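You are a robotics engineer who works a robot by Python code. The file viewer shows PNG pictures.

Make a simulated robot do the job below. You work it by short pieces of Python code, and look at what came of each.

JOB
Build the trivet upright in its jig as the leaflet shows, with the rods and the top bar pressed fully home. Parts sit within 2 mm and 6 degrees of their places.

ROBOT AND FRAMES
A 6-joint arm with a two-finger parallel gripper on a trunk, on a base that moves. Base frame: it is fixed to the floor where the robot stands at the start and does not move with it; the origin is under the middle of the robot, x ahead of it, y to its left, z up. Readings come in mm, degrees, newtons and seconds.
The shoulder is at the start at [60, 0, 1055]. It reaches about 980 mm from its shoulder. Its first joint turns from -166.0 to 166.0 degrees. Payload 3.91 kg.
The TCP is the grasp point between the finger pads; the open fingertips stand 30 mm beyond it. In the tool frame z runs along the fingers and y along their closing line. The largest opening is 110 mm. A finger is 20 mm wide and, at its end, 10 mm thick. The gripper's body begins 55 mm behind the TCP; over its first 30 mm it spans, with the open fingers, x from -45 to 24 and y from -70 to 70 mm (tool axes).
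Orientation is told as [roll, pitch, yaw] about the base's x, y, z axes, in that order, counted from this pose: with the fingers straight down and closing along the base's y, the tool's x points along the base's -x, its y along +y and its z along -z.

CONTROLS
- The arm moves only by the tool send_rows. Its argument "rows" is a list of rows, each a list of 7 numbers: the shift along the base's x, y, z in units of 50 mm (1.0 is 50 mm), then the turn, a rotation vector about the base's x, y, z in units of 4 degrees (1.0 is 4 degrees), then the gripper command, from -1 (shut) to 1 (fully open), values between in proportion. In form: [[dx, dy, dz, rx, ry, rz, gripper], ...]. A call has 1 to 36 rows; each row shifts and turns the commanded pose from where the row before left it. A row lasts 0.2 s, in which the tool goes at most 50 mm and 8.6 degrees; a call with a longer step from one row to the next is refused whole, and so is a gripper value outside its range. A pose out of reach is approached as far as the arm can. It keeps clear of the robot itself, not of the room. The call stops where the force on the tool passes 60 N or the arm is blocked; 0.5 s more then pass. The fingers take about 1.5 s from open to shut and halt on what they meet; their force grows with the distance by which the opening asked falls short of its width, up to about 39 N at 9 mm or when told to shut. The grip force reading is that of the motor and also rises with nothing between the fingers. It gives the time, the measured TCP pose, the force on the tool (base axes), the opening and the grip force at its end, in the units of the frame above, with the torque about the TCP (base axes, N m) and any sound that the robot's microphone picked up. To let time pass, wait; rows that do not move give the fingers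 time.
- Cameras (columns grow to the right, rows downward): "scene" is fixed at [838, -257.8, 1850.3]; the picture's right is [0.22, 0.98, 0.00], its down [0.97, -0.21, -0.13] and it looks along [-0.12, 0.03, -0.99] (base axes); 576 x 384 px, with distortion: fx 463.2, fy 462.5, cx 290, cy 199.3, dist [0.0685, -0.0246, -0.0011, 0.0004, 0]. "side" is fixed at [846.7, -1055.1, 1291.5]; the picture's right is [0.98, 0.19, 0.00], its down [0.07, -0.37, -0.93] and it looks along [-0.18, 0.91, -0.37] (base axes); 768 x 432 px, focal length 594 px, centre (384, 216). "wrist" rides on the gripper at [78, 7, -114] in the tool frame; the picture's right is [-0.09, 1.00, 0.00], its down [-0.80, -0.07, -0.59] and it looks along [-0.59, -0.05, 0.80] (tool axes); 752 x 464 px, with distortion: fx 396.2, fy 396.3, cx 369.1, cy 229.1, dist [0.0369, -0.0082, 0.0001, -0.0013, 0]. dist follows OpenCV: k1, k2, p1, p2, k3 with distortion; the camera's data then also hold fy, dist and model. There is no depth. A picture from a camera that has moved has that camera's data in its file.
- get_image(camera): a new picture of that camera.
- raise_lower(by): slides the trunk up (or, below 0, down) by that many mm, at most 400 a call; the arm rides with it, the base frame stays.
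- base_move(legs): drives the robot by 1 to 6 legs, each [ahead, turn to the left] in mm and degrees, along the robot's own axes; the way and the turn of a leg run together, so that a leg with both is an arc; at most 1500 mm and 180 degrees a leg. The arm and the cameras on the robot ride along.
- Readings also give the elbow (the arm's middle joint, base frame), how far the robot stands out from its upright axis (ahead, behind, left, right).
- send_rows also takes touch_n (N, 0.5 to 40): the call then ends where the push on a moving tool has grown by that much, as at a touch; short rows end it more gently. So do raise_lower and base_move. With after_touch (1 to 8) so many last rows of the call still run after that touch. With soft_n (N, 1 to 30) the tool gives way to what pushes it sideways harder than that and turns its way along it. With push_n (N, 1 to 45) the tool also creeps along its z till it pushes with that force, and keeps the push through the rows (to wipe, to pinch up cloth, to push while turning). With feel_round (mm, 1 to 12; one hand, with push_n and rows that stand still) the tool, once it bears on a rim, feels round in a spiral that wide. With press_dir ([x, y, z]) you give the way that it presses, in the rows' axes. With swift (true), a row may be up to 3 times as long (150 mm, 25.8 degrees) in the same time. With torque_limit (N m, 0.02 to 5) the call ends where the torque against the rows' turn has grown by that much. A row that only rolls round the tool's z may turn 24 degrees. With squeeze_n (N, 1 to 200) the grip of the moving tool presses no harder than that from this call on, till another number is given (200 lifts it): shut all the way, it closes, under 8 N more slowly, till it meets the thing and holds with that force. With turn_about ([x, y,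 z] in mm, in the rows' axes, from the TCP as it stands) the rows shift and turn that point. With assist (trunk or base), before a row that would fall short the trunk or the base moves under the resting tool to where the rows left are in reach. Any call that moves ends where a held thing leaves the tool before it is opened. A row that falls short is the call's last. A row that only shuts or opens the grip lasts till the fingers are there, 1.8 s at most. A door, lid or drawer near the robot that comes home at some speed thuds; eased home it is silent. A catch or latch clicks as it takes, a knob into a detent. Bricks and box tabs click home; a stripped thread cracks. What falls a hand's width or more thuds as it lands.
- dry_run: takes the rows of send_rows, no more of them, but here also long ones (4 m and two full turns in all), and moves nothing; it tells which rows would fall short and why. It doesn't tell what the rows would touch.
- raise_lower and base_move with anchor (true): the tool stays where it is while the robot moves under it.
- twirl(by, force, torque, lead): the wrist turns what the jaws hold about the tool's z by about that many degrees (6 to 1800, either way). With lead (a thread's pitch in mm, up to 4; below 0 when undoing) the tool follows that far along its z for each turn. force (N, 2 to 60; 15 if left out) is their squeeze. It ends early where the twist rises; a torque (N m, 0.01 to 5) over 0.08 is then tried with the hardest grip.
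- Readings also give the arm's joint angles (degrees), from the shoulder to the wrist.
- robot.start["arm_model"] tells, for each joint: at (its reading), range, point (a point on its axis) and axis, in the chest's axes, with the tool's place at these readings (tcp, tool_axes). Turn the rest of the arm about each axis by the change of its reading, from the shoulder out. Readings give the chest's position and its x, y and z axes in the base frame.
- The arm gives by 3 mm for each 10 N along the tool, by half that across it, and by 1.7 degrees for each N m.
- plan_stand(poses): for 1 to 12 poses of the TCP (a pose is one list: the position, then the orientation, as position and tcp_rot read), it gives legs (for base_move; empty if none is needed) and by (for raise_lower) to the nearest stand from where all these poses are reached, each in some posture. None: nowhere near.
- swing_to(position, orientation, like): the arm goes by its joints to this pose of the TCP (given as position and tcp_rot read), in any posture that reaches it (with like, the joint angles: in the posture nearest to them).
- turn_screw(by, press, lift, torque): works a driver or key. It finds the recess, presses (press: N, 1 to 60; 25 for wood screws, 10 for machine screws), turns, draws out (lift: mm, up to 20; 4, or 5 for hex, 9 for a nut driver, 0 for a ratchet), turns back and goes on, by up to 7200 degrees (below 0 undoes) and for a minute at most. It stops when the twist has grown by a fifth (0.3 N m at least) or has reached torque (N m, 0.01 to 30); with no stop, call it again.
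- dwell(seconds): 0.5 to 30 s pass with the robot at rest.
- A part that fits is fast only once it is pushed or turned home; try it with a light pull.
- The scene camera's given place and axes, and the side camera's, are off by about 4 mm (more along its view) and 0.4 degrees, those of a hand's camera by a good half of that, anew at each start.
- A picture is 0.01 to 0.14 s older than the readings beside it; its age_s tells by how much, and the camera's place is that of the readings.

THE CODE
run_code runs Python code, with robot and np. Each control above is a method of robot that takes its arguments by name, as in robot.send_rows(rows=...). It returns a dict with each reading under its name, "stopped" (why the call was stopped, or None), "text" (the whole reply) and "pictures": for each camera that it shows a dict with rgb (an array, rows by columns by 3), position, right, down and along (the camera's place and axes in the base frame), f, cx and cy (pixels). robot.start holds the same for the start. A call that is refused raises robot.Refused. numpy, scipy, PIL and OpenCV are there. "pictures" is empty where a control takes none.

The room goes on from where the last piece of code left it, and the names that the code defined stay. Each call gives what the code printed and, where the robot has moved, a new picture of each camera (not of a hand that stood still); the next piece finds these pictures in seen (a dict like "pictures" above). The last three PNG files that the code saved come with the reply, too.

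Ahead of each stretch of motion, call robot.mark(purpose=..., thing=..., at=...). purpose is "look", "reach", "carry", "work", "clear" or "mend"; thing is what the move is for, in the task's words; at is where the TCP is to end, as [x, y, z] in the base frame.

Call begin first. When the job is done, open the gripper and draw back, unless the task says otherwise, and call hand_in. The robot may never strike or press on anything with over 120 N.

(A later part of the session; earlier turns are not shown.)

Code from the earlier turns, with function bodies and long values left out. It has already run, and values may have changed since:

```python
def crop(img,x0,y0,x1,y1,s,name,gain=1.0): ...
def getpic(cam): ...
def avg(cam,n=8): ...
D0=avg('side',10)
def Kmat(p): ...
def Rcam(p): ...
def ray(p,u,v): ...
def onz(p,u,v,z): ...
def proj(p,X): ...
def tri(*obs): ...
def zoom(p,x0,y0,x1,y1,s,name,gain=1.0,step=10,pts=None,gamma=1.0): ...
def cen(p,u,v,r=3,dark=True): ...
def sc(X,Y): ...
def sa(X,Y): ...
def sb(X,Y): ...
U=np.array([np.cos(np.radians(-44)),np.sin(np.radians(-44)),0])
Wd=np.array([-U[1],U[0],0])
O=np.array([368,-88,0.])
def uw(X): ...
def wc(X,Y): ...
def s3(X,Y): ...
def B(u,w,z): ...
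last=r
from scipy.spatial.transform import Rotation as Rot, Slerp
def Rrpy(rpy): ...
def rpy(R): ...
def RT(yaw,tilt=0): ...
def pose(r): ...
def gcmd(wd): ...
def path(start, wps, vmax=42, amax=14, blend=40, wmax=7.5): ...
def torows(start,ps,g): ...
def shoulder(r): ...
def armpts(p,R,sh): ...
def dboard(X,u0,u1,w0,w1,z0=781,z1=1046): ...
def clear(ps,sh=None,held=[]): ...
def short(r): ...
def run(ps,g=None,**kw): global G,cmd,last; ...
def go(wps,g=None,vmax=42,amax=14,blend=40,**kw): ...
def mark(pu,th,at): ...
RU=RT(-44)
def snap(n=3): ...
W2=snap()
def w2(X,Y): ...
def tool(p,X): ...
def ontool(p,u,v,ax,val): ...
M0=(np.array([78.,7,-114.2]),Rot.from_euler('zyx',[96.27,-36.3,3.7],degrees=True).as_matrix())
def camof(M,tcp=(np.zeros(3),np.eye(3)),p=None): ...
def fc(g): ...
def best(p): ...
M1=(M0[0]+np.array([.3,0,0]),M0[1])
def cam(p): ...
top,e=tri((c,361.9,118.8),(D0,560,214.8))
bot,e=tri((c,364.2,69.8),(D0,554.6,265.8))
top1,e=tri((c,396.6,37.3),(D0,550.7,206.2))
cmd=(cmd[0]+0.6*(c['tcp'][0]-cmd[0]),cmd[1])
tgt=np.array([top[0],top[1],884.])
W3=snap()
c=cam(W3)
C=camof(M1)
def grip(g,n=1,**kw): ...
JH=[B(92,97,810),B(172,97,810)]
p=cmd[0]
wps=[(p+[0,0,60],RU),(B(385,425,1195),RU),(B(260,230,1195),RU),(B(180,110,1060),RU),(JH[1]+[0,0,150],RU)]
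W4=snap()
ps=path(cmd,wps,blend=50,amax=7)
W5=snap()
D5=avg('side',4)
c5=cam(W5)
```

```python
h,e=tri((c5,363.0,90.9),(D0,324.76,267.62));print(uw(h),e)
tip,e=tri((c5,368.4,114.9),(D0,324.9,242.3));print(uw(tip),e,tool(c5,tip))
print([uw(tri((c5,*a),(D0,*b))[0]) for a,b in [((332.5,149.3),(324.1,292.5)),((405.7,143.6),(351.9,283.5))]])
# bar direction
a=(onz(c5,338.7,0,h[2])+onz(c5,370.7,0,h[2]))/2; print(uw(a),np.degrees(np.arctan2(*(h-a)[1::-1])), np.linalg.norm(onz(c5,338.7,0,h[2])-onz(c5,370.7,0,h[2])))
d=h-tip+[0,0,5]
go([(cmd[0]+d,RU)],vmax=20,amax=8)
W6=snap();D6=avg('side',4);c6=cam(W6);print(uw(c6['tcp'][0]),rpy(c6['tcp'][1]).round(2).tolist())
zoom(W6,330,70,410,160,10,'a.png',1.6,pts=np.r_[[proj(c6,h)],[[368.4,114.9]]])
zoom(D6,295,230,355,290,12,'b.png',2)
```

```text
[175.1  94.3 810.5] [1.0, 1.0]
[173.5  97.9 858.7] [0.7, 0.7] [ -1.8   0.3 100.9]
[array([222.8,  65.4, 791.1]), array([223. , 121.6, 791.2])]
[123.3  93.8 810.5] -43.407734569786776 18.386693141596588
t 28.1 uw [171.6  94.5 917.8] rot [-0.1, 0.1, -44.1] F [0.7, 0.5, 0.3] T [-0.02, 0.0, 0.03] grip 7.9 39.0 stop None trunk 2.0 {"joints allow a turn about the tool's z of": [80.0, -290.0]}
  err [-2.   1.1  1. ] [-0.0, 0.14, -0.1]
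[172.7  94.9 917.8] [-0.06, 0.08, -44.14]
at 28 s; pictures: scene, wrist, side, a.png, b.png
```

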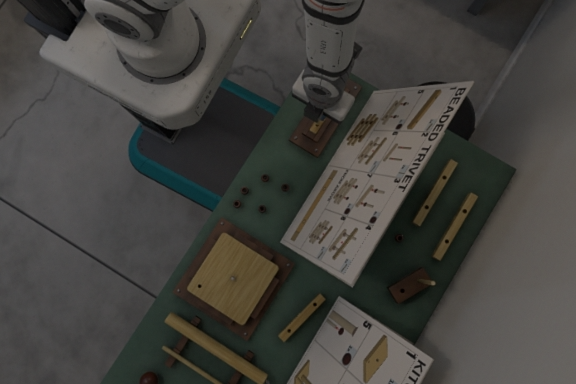

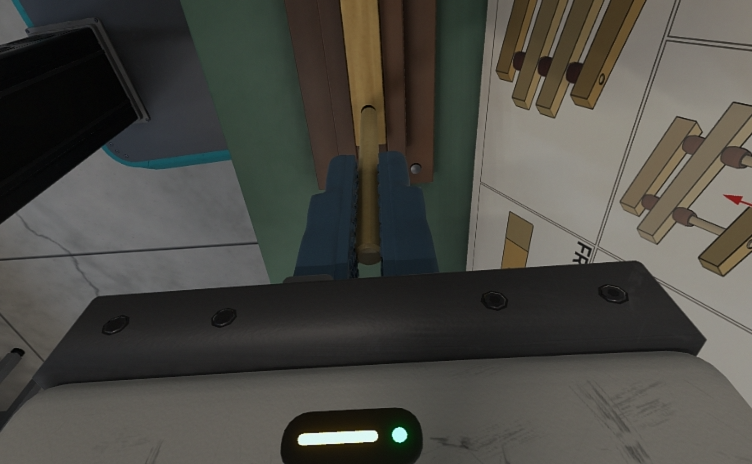

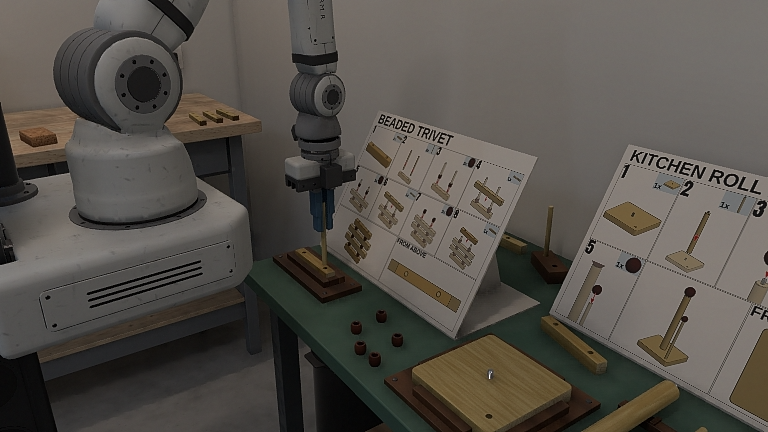

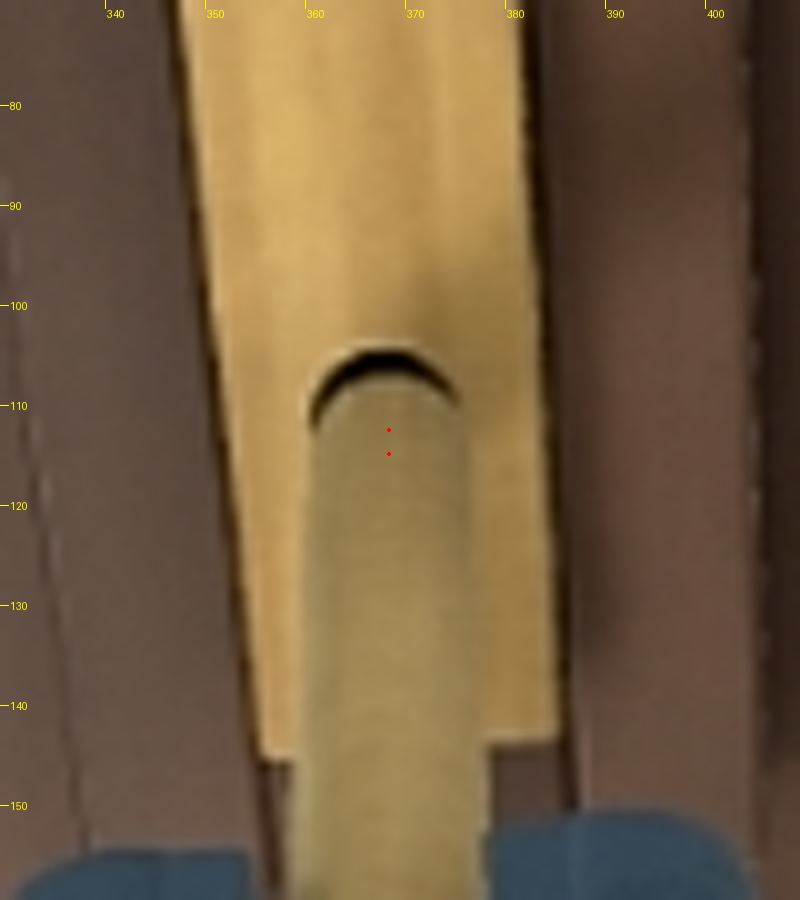

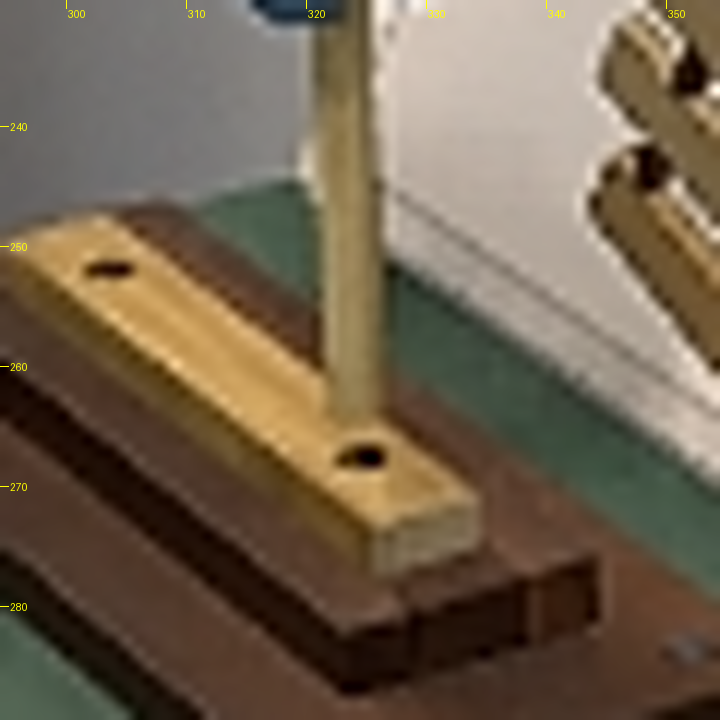

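```python
def V(u,w,z): return U*u+Wd*w+np.array([0,0,z*1.])
def steps(ds,R=None):
    p=cmd[0].copy();out=[]
    for d in ds: p=p+V(*d);out.append((p,cmd[1] if R is None else R))
    return out
mark('work','first rod: press into the bottom bar',cmd[0]+V(.5,-.2,-24))
cmdA=cmd
run(steps([(.5,-.2,-3)]+[(0,0,-2)]*11),touch_n=7)
W7=snap();D7=avg('side',3);c7=cam(W7);print(uw(c7['tcp'][0]))
zoom(W7,310,70,430,280,5,'a.png',1.6)
```

```text
t 29.8 uw [173.1  93.7 910.2] rot [0.1, 0.1, -44.1] F [0.8, 0.7, 0.7] T [-0.01, -0.02, 0.0] grip 7.9 38.6 stop stopped in row 6: the force on the tool changed by as much as was asked; the commanded pose now lies on the row's line, as far along as the tool got trunk 2.0 {"joints allow a turn about the tool's z of": [110.0, -300.0], 'stopped in row 6': "the force on the tool changed by as much as was asked; the commanded pose now lies on the row's line, as far along as the tool got"}
[174.6  93.6 910.3]
at 30 s; pictures: scene, wrist, side, a.png
```

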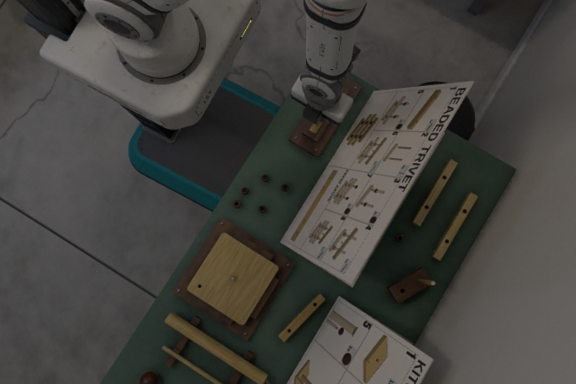

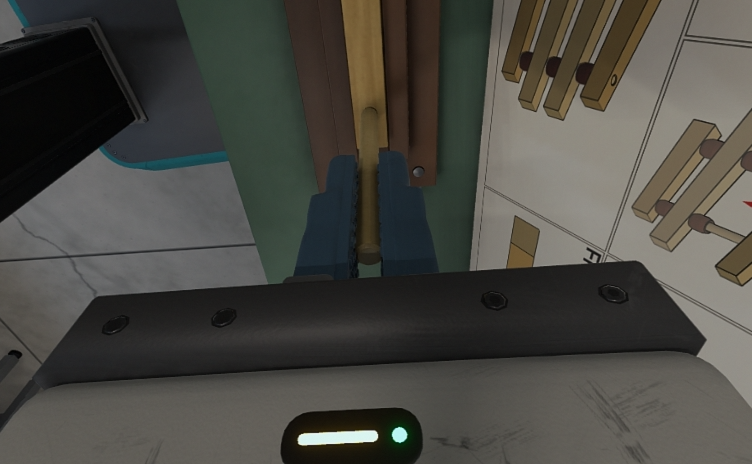

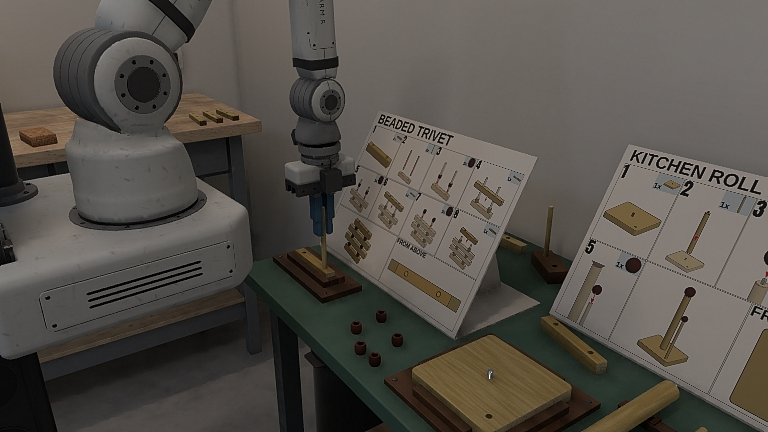

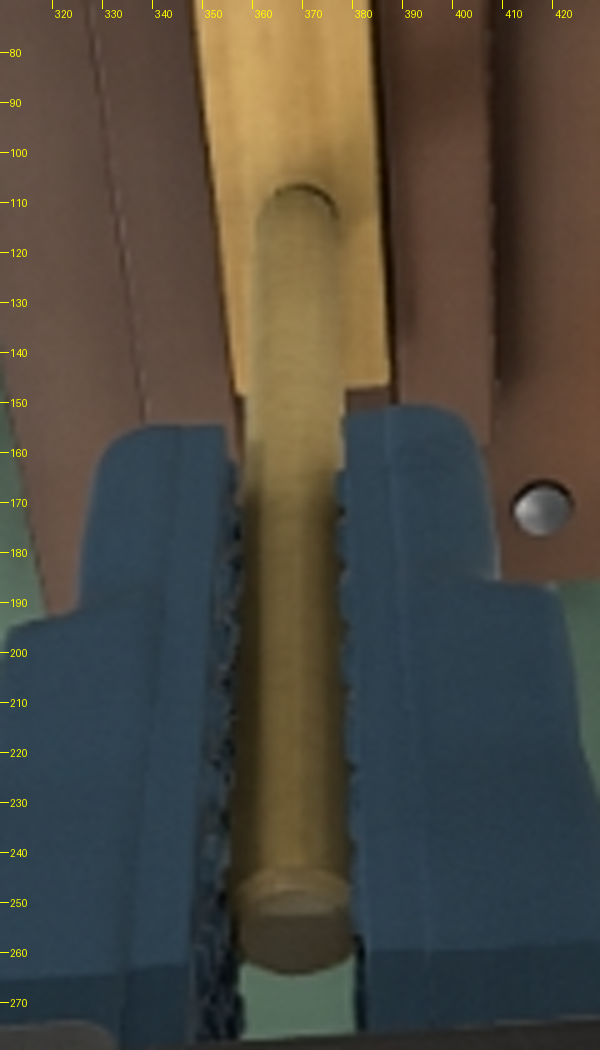

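```python
cmd=(np.r_[(cmdA[0]+V(.5,-.2,0))[:2],910.],RU);cmdA=cmd
run(steps([(-.5,.45,0)]+[(0,0,-1.5)]*16),touch_n=16)
W7=snap();c7=cam(W7);print(uw(c7['tcp'][0]))
zoom(W7,310,70,430,280,5,'a.png',1.6)
```

```text
t 31.8 uw [173.2  94.4 908.4] rot [0.0, 0.1, -44.1] F [1.4, -0.3, -0.4] T [0.02, -0.01, 0.05] grip 7.9 38.8 stop stopped in row 7: the force on the tool changed by as much as was asked; the commanded pose now lies on the row's line, as far along as the tool got trunk 2.0 {"joints allow a turn about the tool's z of": [110.0, -310.0], 'stopped in row 7': "the force on the tool changed by as much as was asked; the commanded pose now lies on the row's line, as far along as the tool got"}
[174.1  94.  908.4]
at 32 s; pictures: scene, wrist, side, a.png
```

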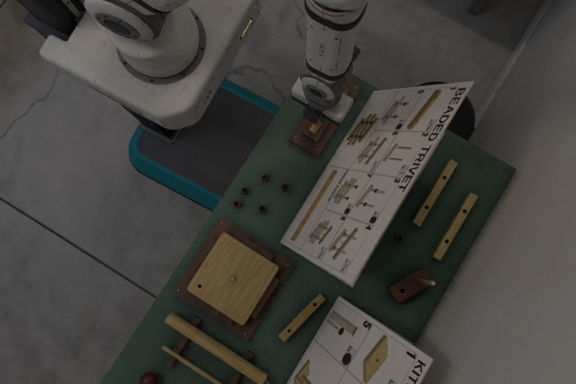

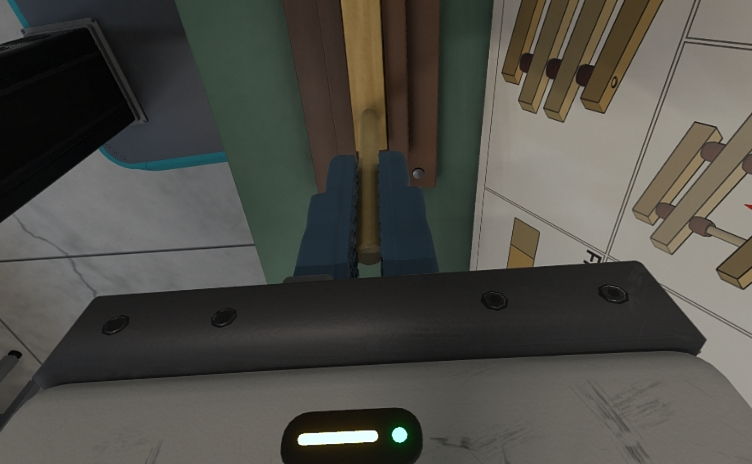

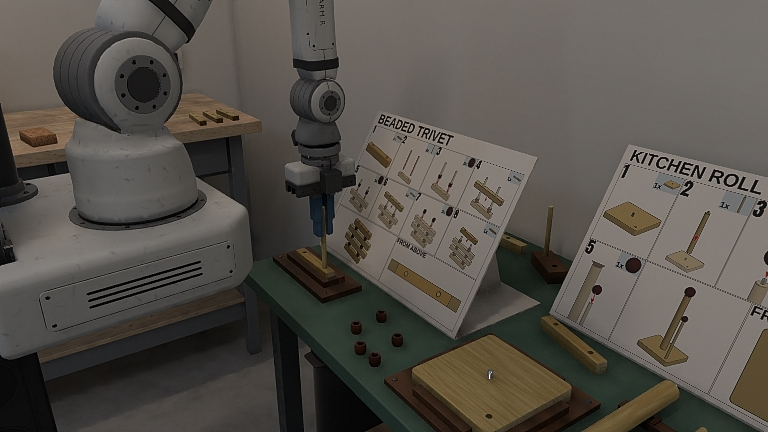

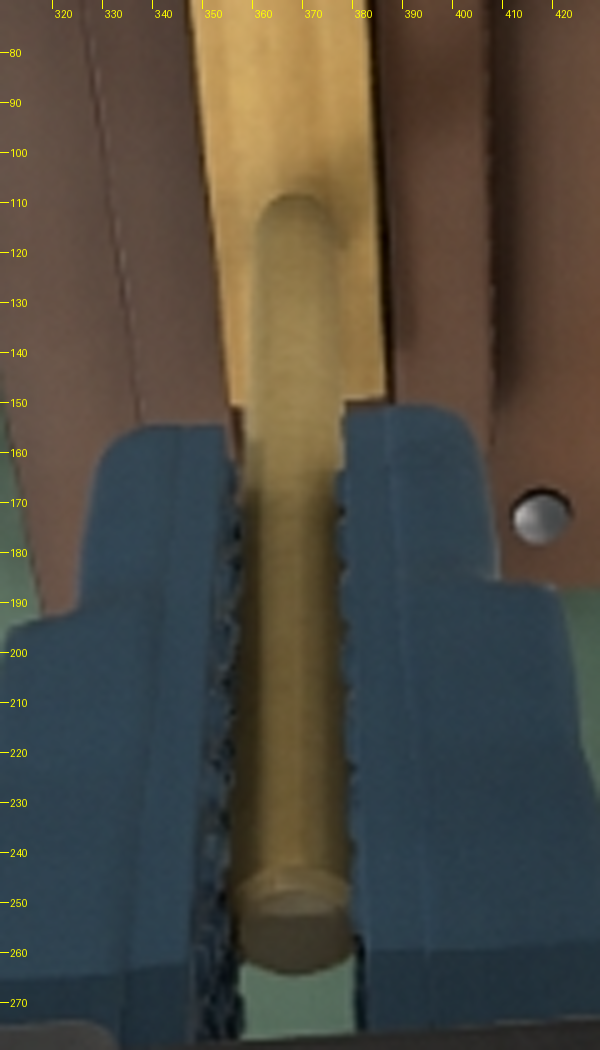

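```python
cmd=(np.r_[(cmdA[0]+V(-.5,.45,0))[:2],908.4],RU);cmdA=cmd
run([cmd]*10,push_n=40)
W8=snap();c8=cam(W8);print(uw(c8['tcp'][0]))
zoom(W8,310,70,430,280,5,'a.png',1.6)
```

```text
t 33.9 uw [172.8  92.2 892.4] rot [0.5, 0.1, -44.1] F [0.7, 0.5, 31.7] T [0.0, -0.05, 0.01] grip 8.7 38.8 stop None trunk 2.0 {'mean force': [0.89, 0.95, 23.38], "joints allow a turn about the tool's z of": [80.0, -290.0]}
[173.2  93.1 892.5]
at 34 s; pictures: scene, wrist, side, a.png
```

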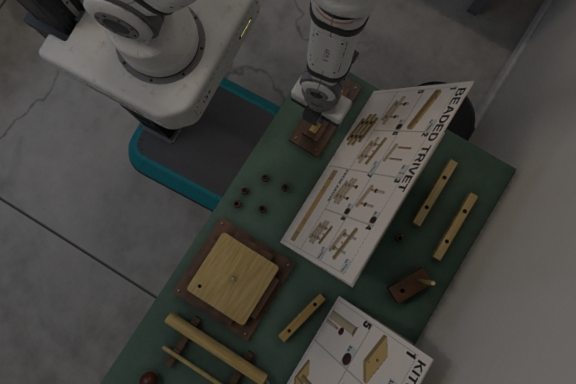

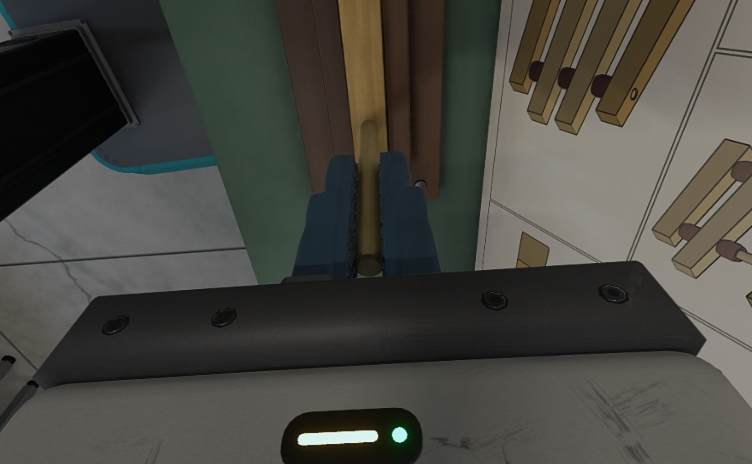

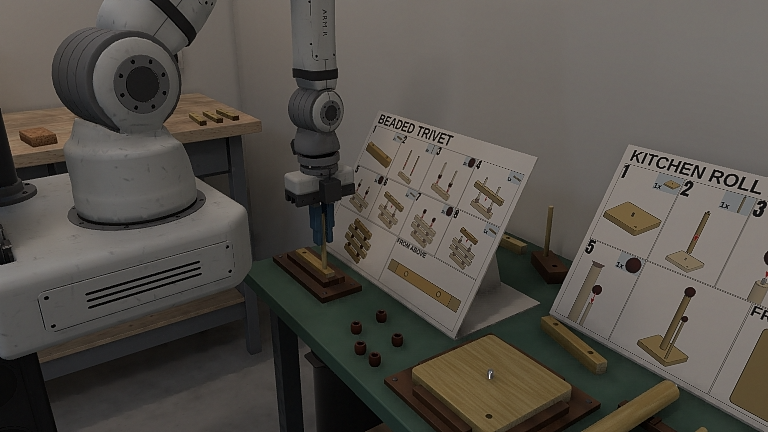

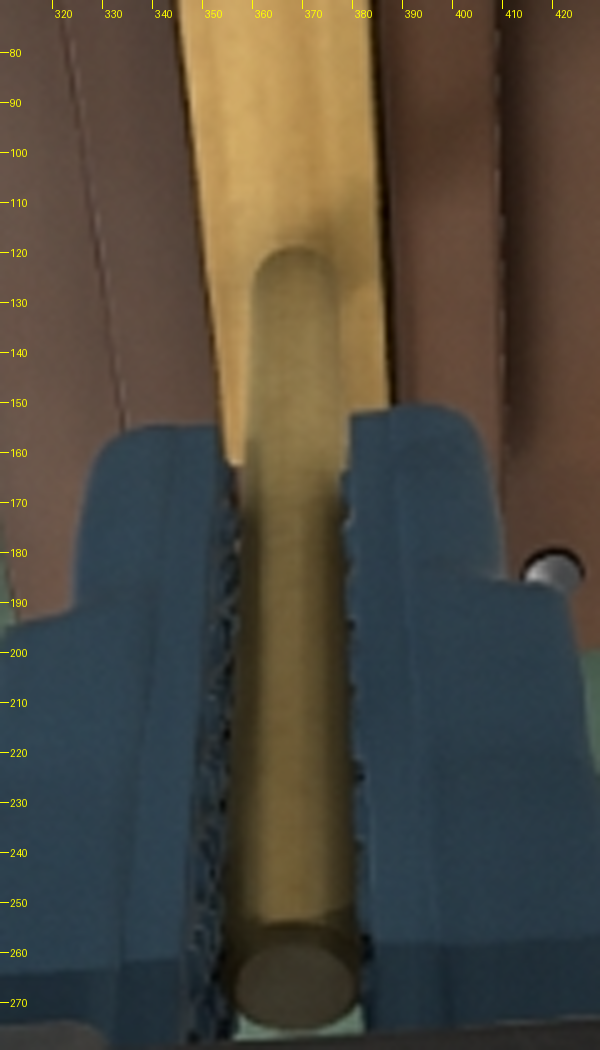

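```python
def circ(c,r,n=24): return np.array([c+r*np.array([np.cos(a),np.sin(a),0]) for a in np.linspace(0,2*np.pi,n,endpoint=False)])
zoom(W5,350,78,376,104,30,'a.png',2,step=2,gamma=.6,pts=np.r_[proj(c5,circ(onz(c5,363,90.9,810.5),4.15)),proj(c5,circ(onz(c5,363,90.9,810.5)-[0,0,14],4.15))])
for v in (255.5,256.2,266.5): print(ontool(C,368.6,v,0,-0.8))
D8=avg('side',6)
zoom(D8,305,195,345,280,12,'b.png',2,step=5)
zoom(D0,580,340,620,380,24,'c.png',2,step=5)
```

```text
[ -0.8  -0.1 -20.5]
[ -0.8  -0.1 -20.8]
[ -0.8  -0.1 -25.5]
at 34 s; pictures: a.png, b.png, c.png
```

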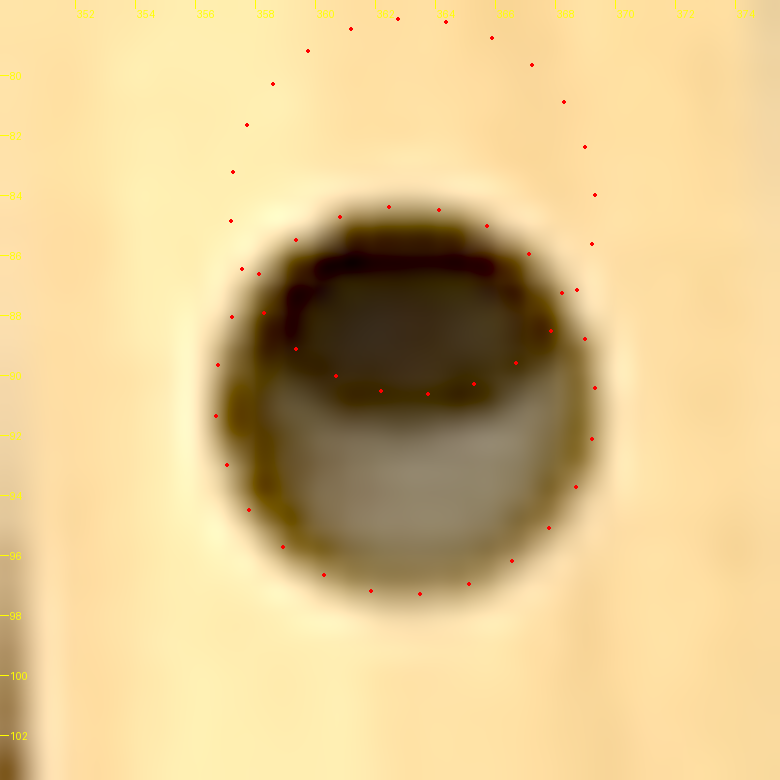

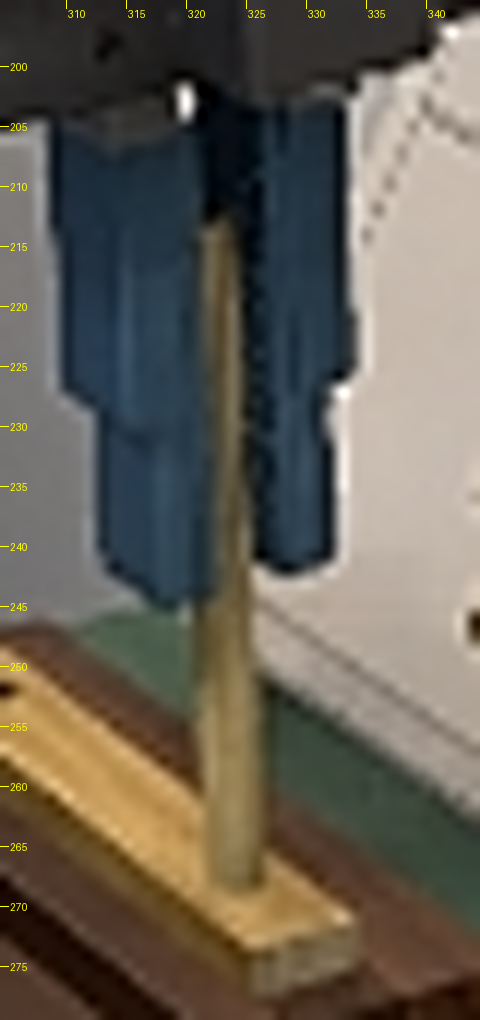

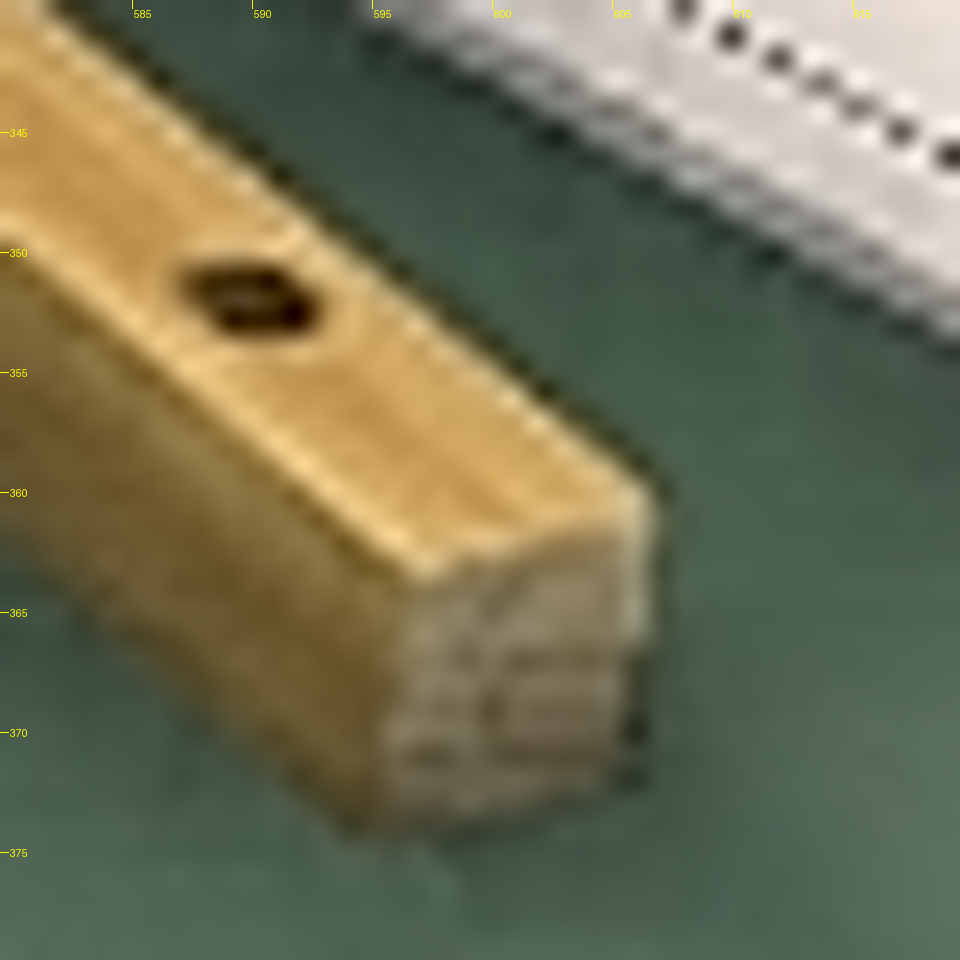

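```python
mark('clear','first rod',B(174,94,980))
cmd=(np.r_[cmdA[0][:2],883.],RU)
run(steps([(0,0,4.5),(0,0,4),(0,0,0),(0,0,0)]),[-1,-1,gcmd(26),gcmd(26)])
W9=snap();c9=cam(W9);print(uw(c9['tcp'][0]),rpy(c9['tcp'][1]).round(2).tolist())
zoom(W9,310,70,430,280,5,'a.png',1.6)
```

```text
t 35.2 uw [172.1  93.5 890.4] rot [0.2, -0.1, -44.1] F [-0.2, 0.1, 0.8] T [0.02, 0.01, 0.01] grip 26.1 0.0 stop None trunk 2.0 {'mean force': [0.28, -0.02, -0.05], "joints allow a turn about the tool's z of": [90.0, -310.0]}
  err [-1.5 -0.2 -1.1] [0.07, -0.21, -0.1]
[172.8  93.2 890.1] [0.18, -0.09, -44.08]
at 35 s; pictures: scene, wrist, side, a.png
```

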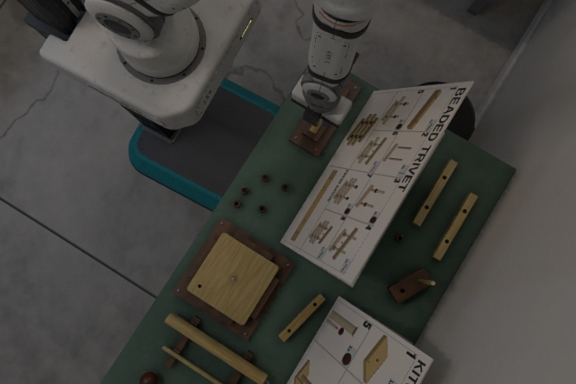

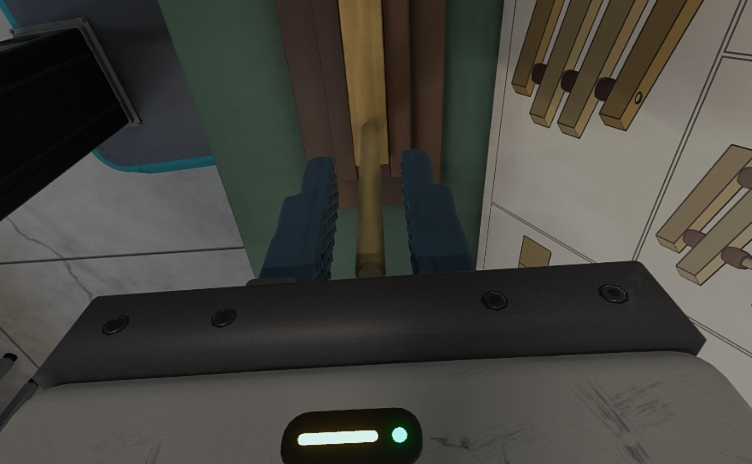

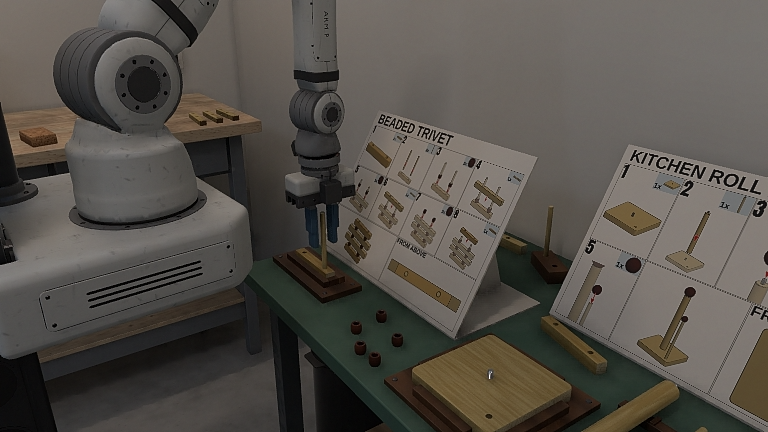

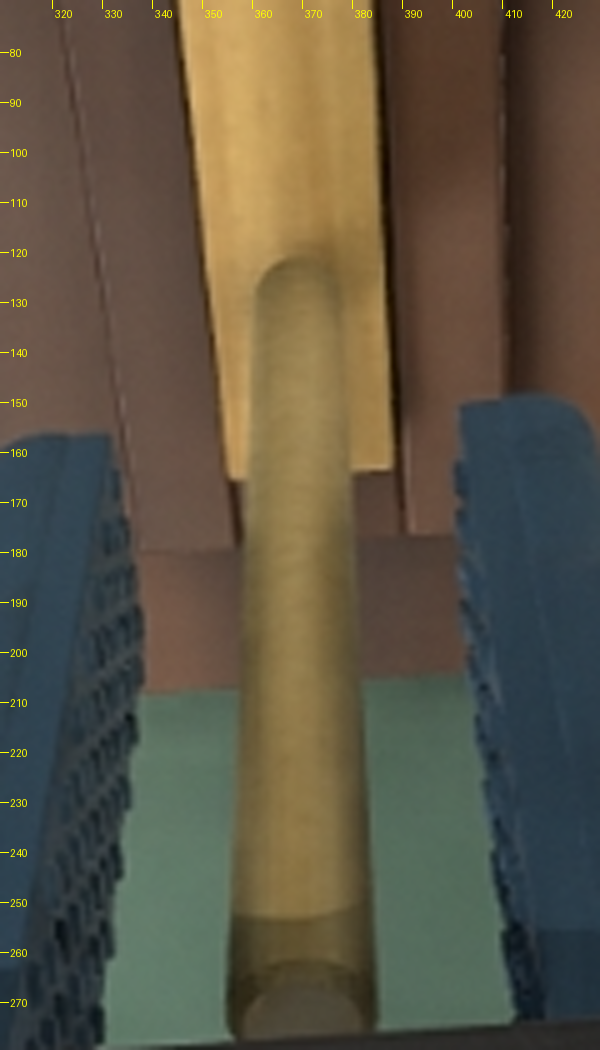

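```python
def sync(p,k=0.6):
    global cmd
    b=best(p)[0];d=b-cmd[0];cmd=(cmd[0]+np.array([k,k,max(k,.8)])*d,cmd[1])
sync(W9,.4)
c3=cam(W3)
t1,e=tri((cam(W2),396.6,37.3),(c3,438.6,130.0),(D0,550.7,206.2));print(uw(t1),e)
tgt=np.r_[t1[:2],886.]
mark('reach','second rod',tgt)
wps=[(cmd[0]+[0,0,110],RU),(B(235,210,1135),RU),(B(350,452,1135),RU),(tgt+[0,0,110],RU),(tgt,RU)]
ps=path(cmd,wps,blend=50);clear(ps)
run(ps)
W10=snap();c=cam(W10);print(uw(c['tcp'][0]),rpy(c['tcp'][1]).round(2).tolist())
zoom(W10,280,20,470,290,4,'a.png',2,pts=proj(C,[[0,0,z] for z in range(-20,101,10)]))
```

```text
[358.8 467.9 903.9] [0.7, 0.6, 0.7]
reach 316 696 {('leaf1', 'fing'): (57, 11), ('wall', 'body'): (22, 19), ('wall', 'fore'): (54, 19), ('wall', 'wrist'): (50, 19), ('wall', 'fing'): (62, 19), ('wall', 'cam'): (63, 19)}
t 40.3 uw [356.5 467.3 887.7] rot [0.0, 0.1, -44.1] F [0.4, -0.3, -0.2] T [-0.02, -0.01, -0.01] grip 26.1 0.0 stop None trunk 2.0 {"joints allow a turn about the tool's z of": [90.0, -250.0]}
  err [-2.2 -0.6  1.7] [0.07, 0.07, -0.1]
[357.2 467.9 887.1] [-0.03, 0.08, -44.02]
at 40 s; pictures: scene, wrist, side, a.png
```

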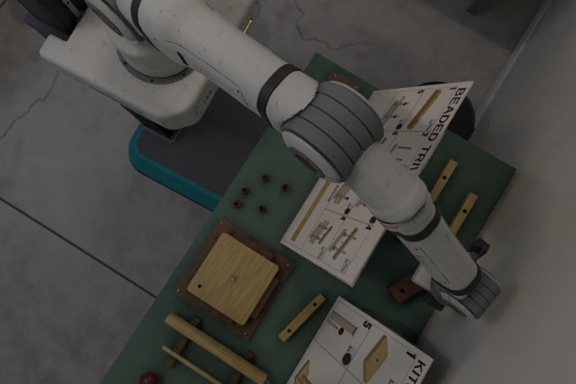

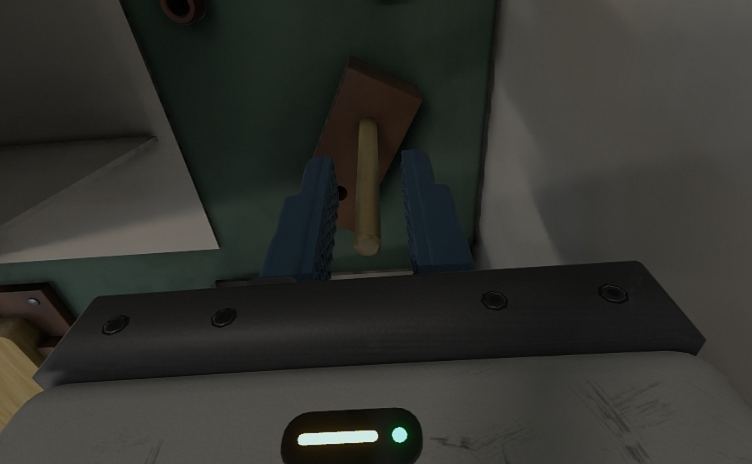

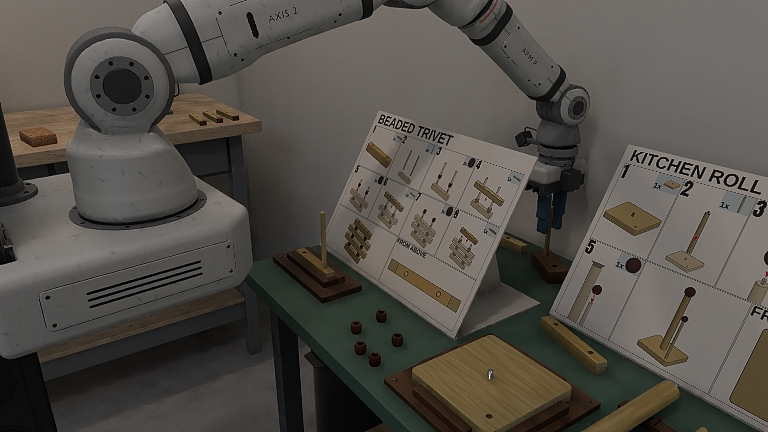

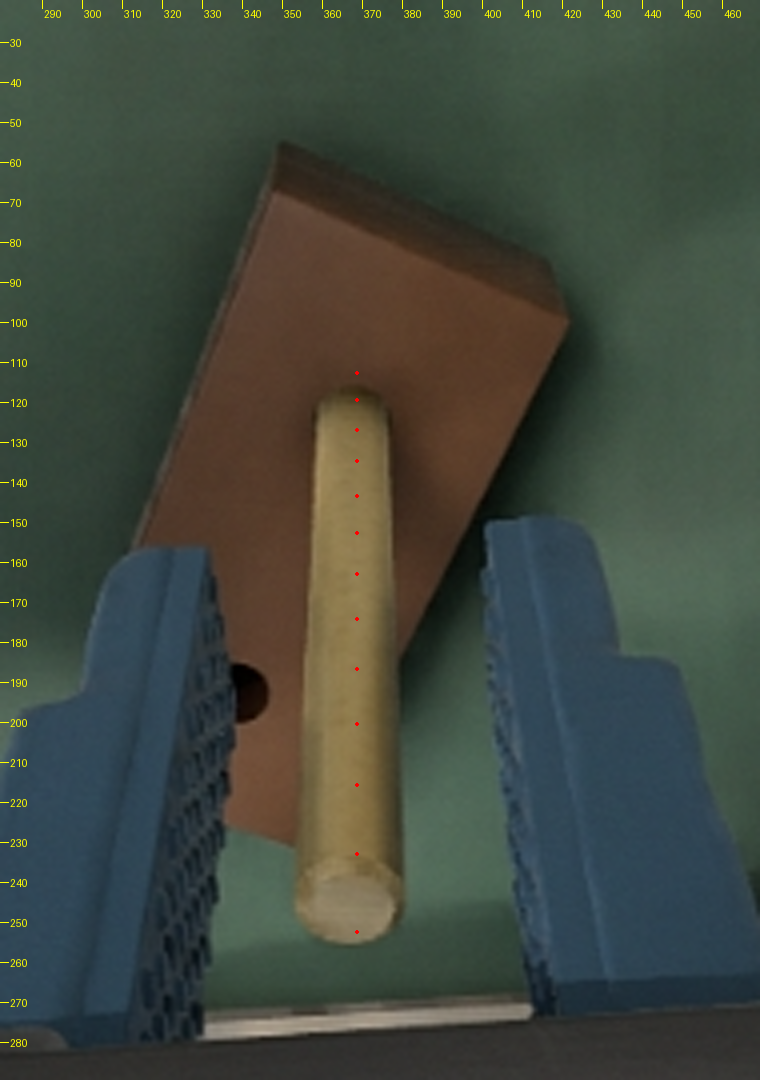

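```python
grip(-1)
JH=[B(95,93.6,810.5),B(175,94,810.5)]
mark('carry','second rod',JH[0]+[0,0,90])
p=cmd[0]
wps=[(p+[0,0,60],RU),(B(345,445,1195),RU),(B(195,225,1195),RU),(B(102,105,1060),RU),(JH[0]+V(-1,0,140),RU)]
ps=path(cmd,wps,blend=50,amax=7);clear(ps,held=[[0,0,105],[0,0,70]])
assert 6<last['grip_width']<10
run(ps)
W11=snap();D11=avg('side',4);c11=cam(W11);print(uw(c11['tcp'][0]),rpy(c11['tcp'][1]).round(2).tolist())
zoom(W11,330,70,410,160,10,'a.png',1.6,pts=np.r_[proj(C,[[0,0,z] for z in range(-20,101,10)]),proj(c11,JH)])
zoom(D11,285,205,345,275,12,'b.png',2,step=5)
```

```text
t 41.1 uw [356.6 467.4 888.2] rot [0.0, 0.1, -44.1] F [-0.1, 0.0, -0.2] T [-0.01, -0.01, -0.02] grip 7.7 39.5 stop None trunk 2.0 {'mean force': [0.03, 0.06, -0.12], "joints allow a turn about the tool's z of": [90.0, -250.0]}
  err [-2.2 -0.5  2.2] [0.07, 0.07, -0.1]
reach 343 695 {('wall', 'fore'): (54, 0), ('wall', 'wrist'): (50, 0), ('wall', 'body'): (22, 0), ('wall', 'cam'): (63, 0), ('wall', 'fing'): (62, 0), ('leaf1', 'held'): (42, 13)}
t 47.2 uw [ 92.4  91.9 950.3] rot [0.0, 0.1, -44.1] F [1.1, -0.2, -0.9] T [0.0, 0.03, -0.03] grip 7.7 38.7 stop None trunk 2.0 {"joints allow a turn about the tool's z of": [60.0, -290.0]}
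  err [-1.6 -1.7 -0.2] [0.07, 0.07, -0.1]
[ 93.4  92.3 950.7] [-0.01, 0.09, -44.05]
at 47 s; pictures: scene, wrist, side, a.png, b.png
```

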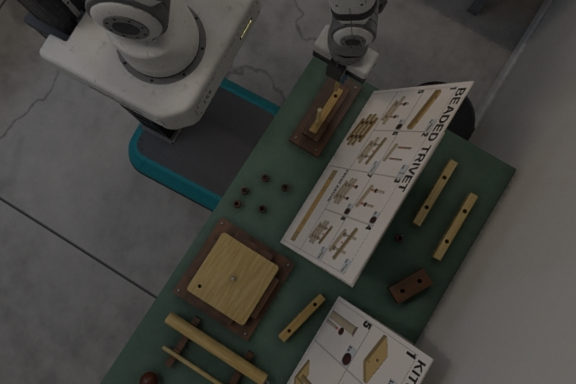

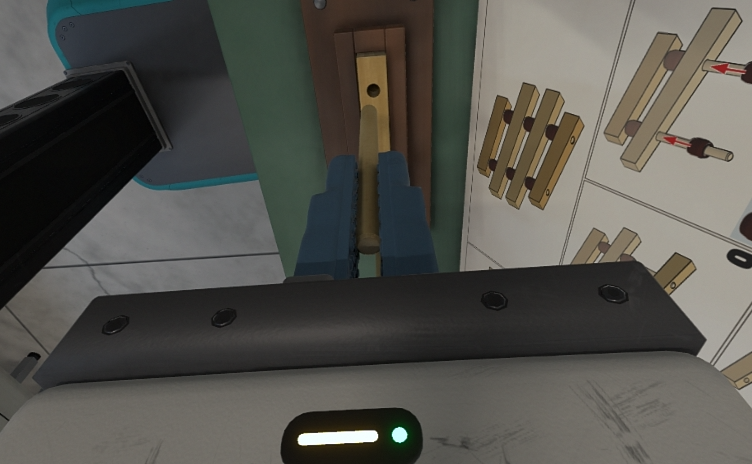

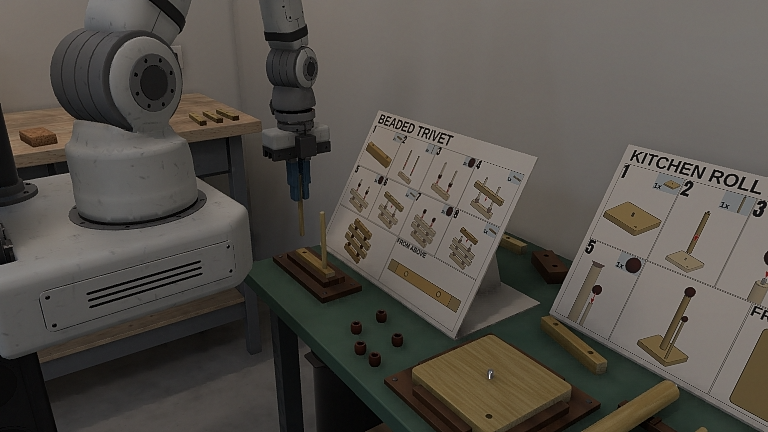

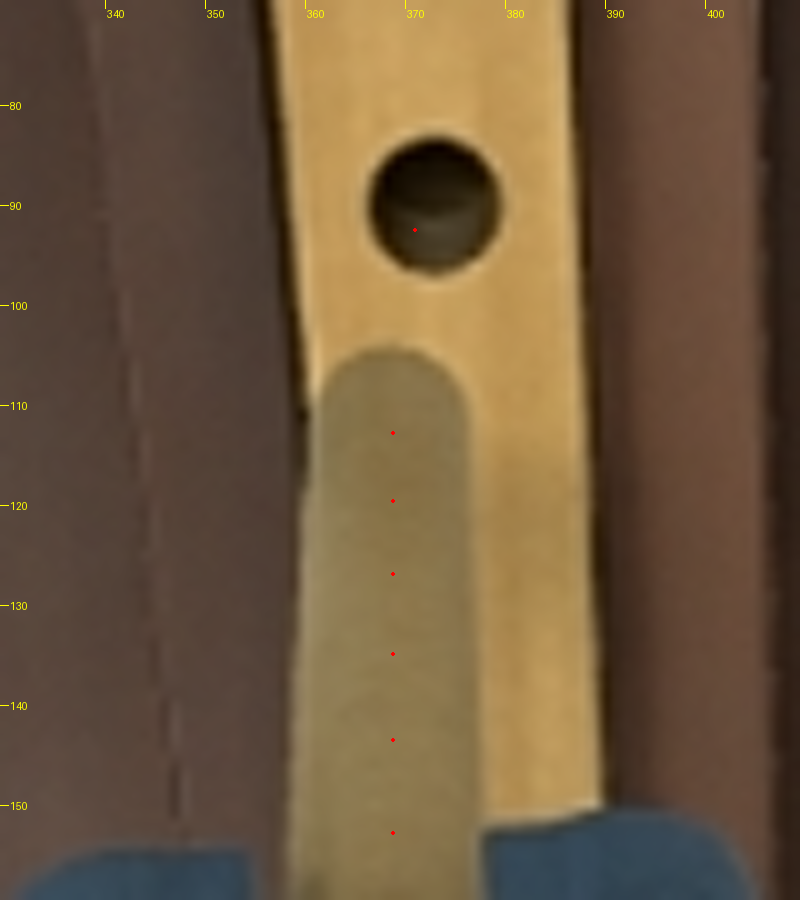

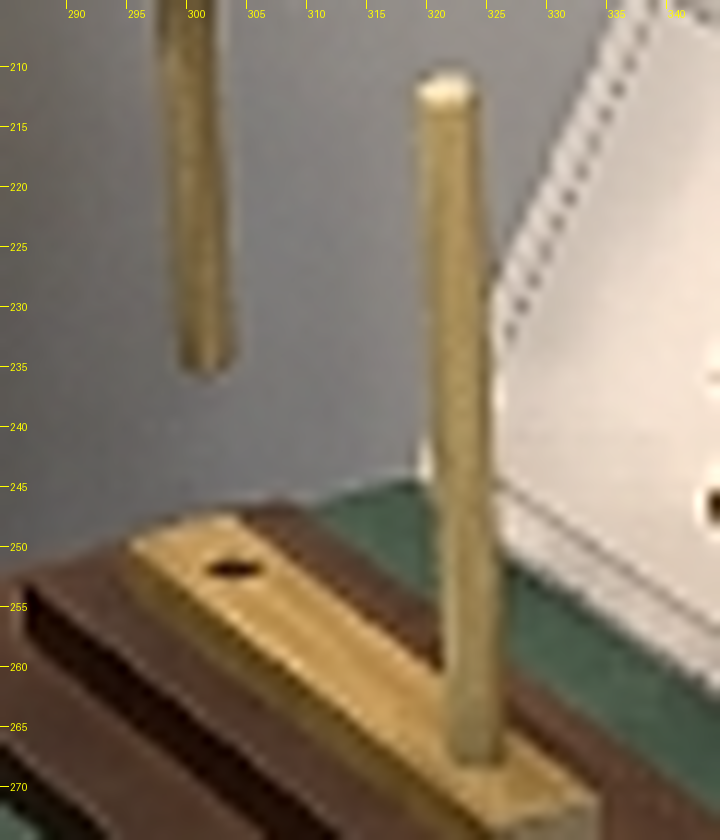

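```python
h1=onz(c11,373.0,90.0,810.5);print(uw(h1),uw(tri((c11,373,90),(D11,*cen(D11,303.9,251.9,2)))[0]))
tip,e=tri((c11,368.5,111.8),(D0,301.7,234.9));print(uw(tip),e,tool(c11,tip))
tt=ontool(C,368.5,111.8,2,104.6);print(tt);tip=c11['tcp'][0]+c11['tcp'][1]@tt
d=h1-tip+[0,0,4];print(uw(O+d))
go([(cmd[0]+d,RU)],vmax=20,amax=6)
W12=snap();c12=cam(W12);print(uw(c12['tcp'][0]),rpy(c12['tcp'][1]).round(2).tolist())
tip=c12['tcp'][0]+c12['tcp'][1]@tt
zoom(W12,345,90,395,135,16,'a.png',1.6,step=5,pts=proj(c12,circ(np.r_[tip[:2],810.5],4.2)))
```

```text
[ 93.6  95.  810.5] [ 94.1  95.6 809.7]
[ 94.7  92.6 846. ] [0.6, 0.6] [ -1.4   0.3 104.7]
[ -1.1  -0.2 104.6]
[ -0.8   2.9 -31.5]
t 48.6 uw [ 92.9  96.5 918.5] rot [0.0, 0.1, -44.1] F [1.1, 0.0, 0.5] T [-0.04, -0.01, 0.01] grip 7.7 38.7 stop None trunk 2.0 {"joints allow a turn about the tool's z of": [60.0, -290.0]}
  err [-0.3  0.  -0.5] [0.07, 0.07, -0.1]
[ 94.1  95.8 918.4] [-0.03, 0.08, -44.01]
at 49 s; pictures: scene, wrist, side, a.png
```

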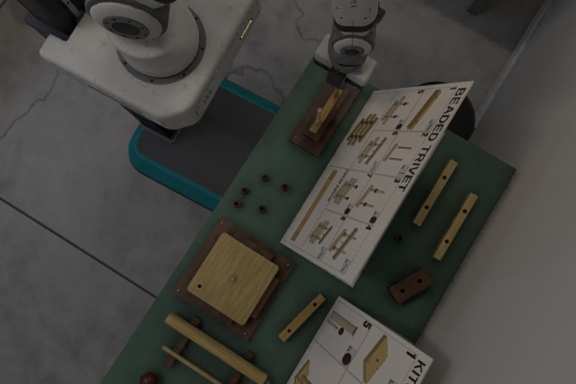

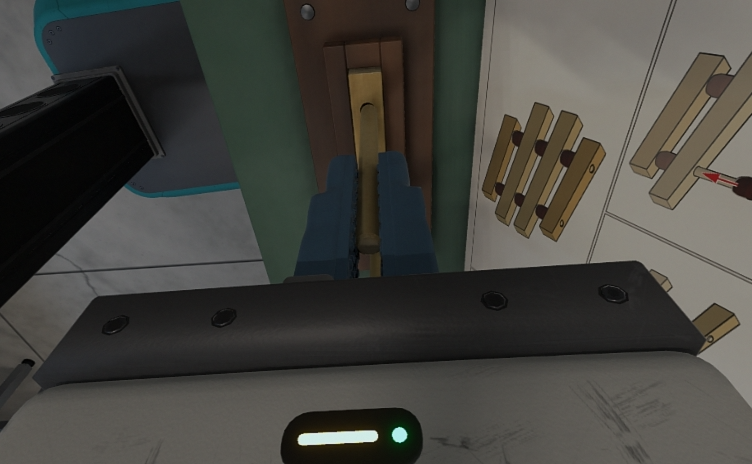

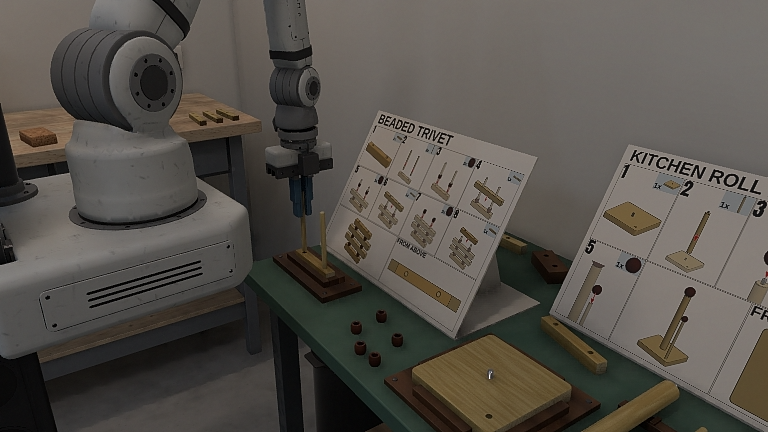

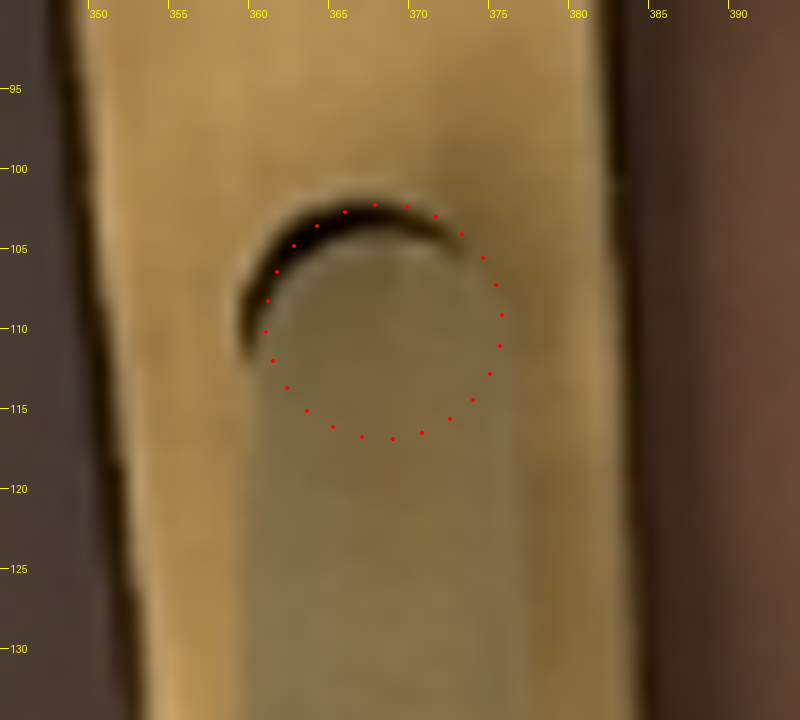

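```python
mark('work','second rod: press into the bottom bar',cmd[0]+V(0,-.7,-18))
cmdA=cmd
run(steps([(-.2,-.65,-1.5)]+[(0,0,-1.5)]*12),touch_n=15)
W13=snap();c13=cam(W13);print(uw(c13['tcp'][0]))
cmd=(np.r_[(cmdA[0]+V(-.2,-.65,0))[:2],c13['tcp'][0][2]],RU);cmdA=cmd
zoom(W13,310,70,430,280,5,'a.png',1.6)
if c13['tcp'][0][2]<913.2:
    run([cmd]*10,push_n=40)
    W14=snap();c14=cam(W14);print(uw(c14['tcp'][0]))
    zoom(W14,310,70,430,280,5,'b.png',1.6)
```

```text
t 50.7 uw [ 92.   95.3 913.5] rot [0.1, 0.1, -44.1] F [0.6, 1.3, 3.2] T [0.07, -0.02, -0.01] grip 7.7 39.1 stop stopped in row 8: the force on the tool changed by as much as was asked; the commanded pose now lies on the row's line, as far along as the tool got trunk 2.0 {"joints allow a turn about the tool's z of": [60.0, -290.0], 'stopped in row 8': "the force on the tool changed by as much as was asked; the commanded pose now lies on the row's line, as far along as the tool got"}
[ 92.1  95.5 913.6]
at 51 s; pictures: scene, wrist, side, a.png
```

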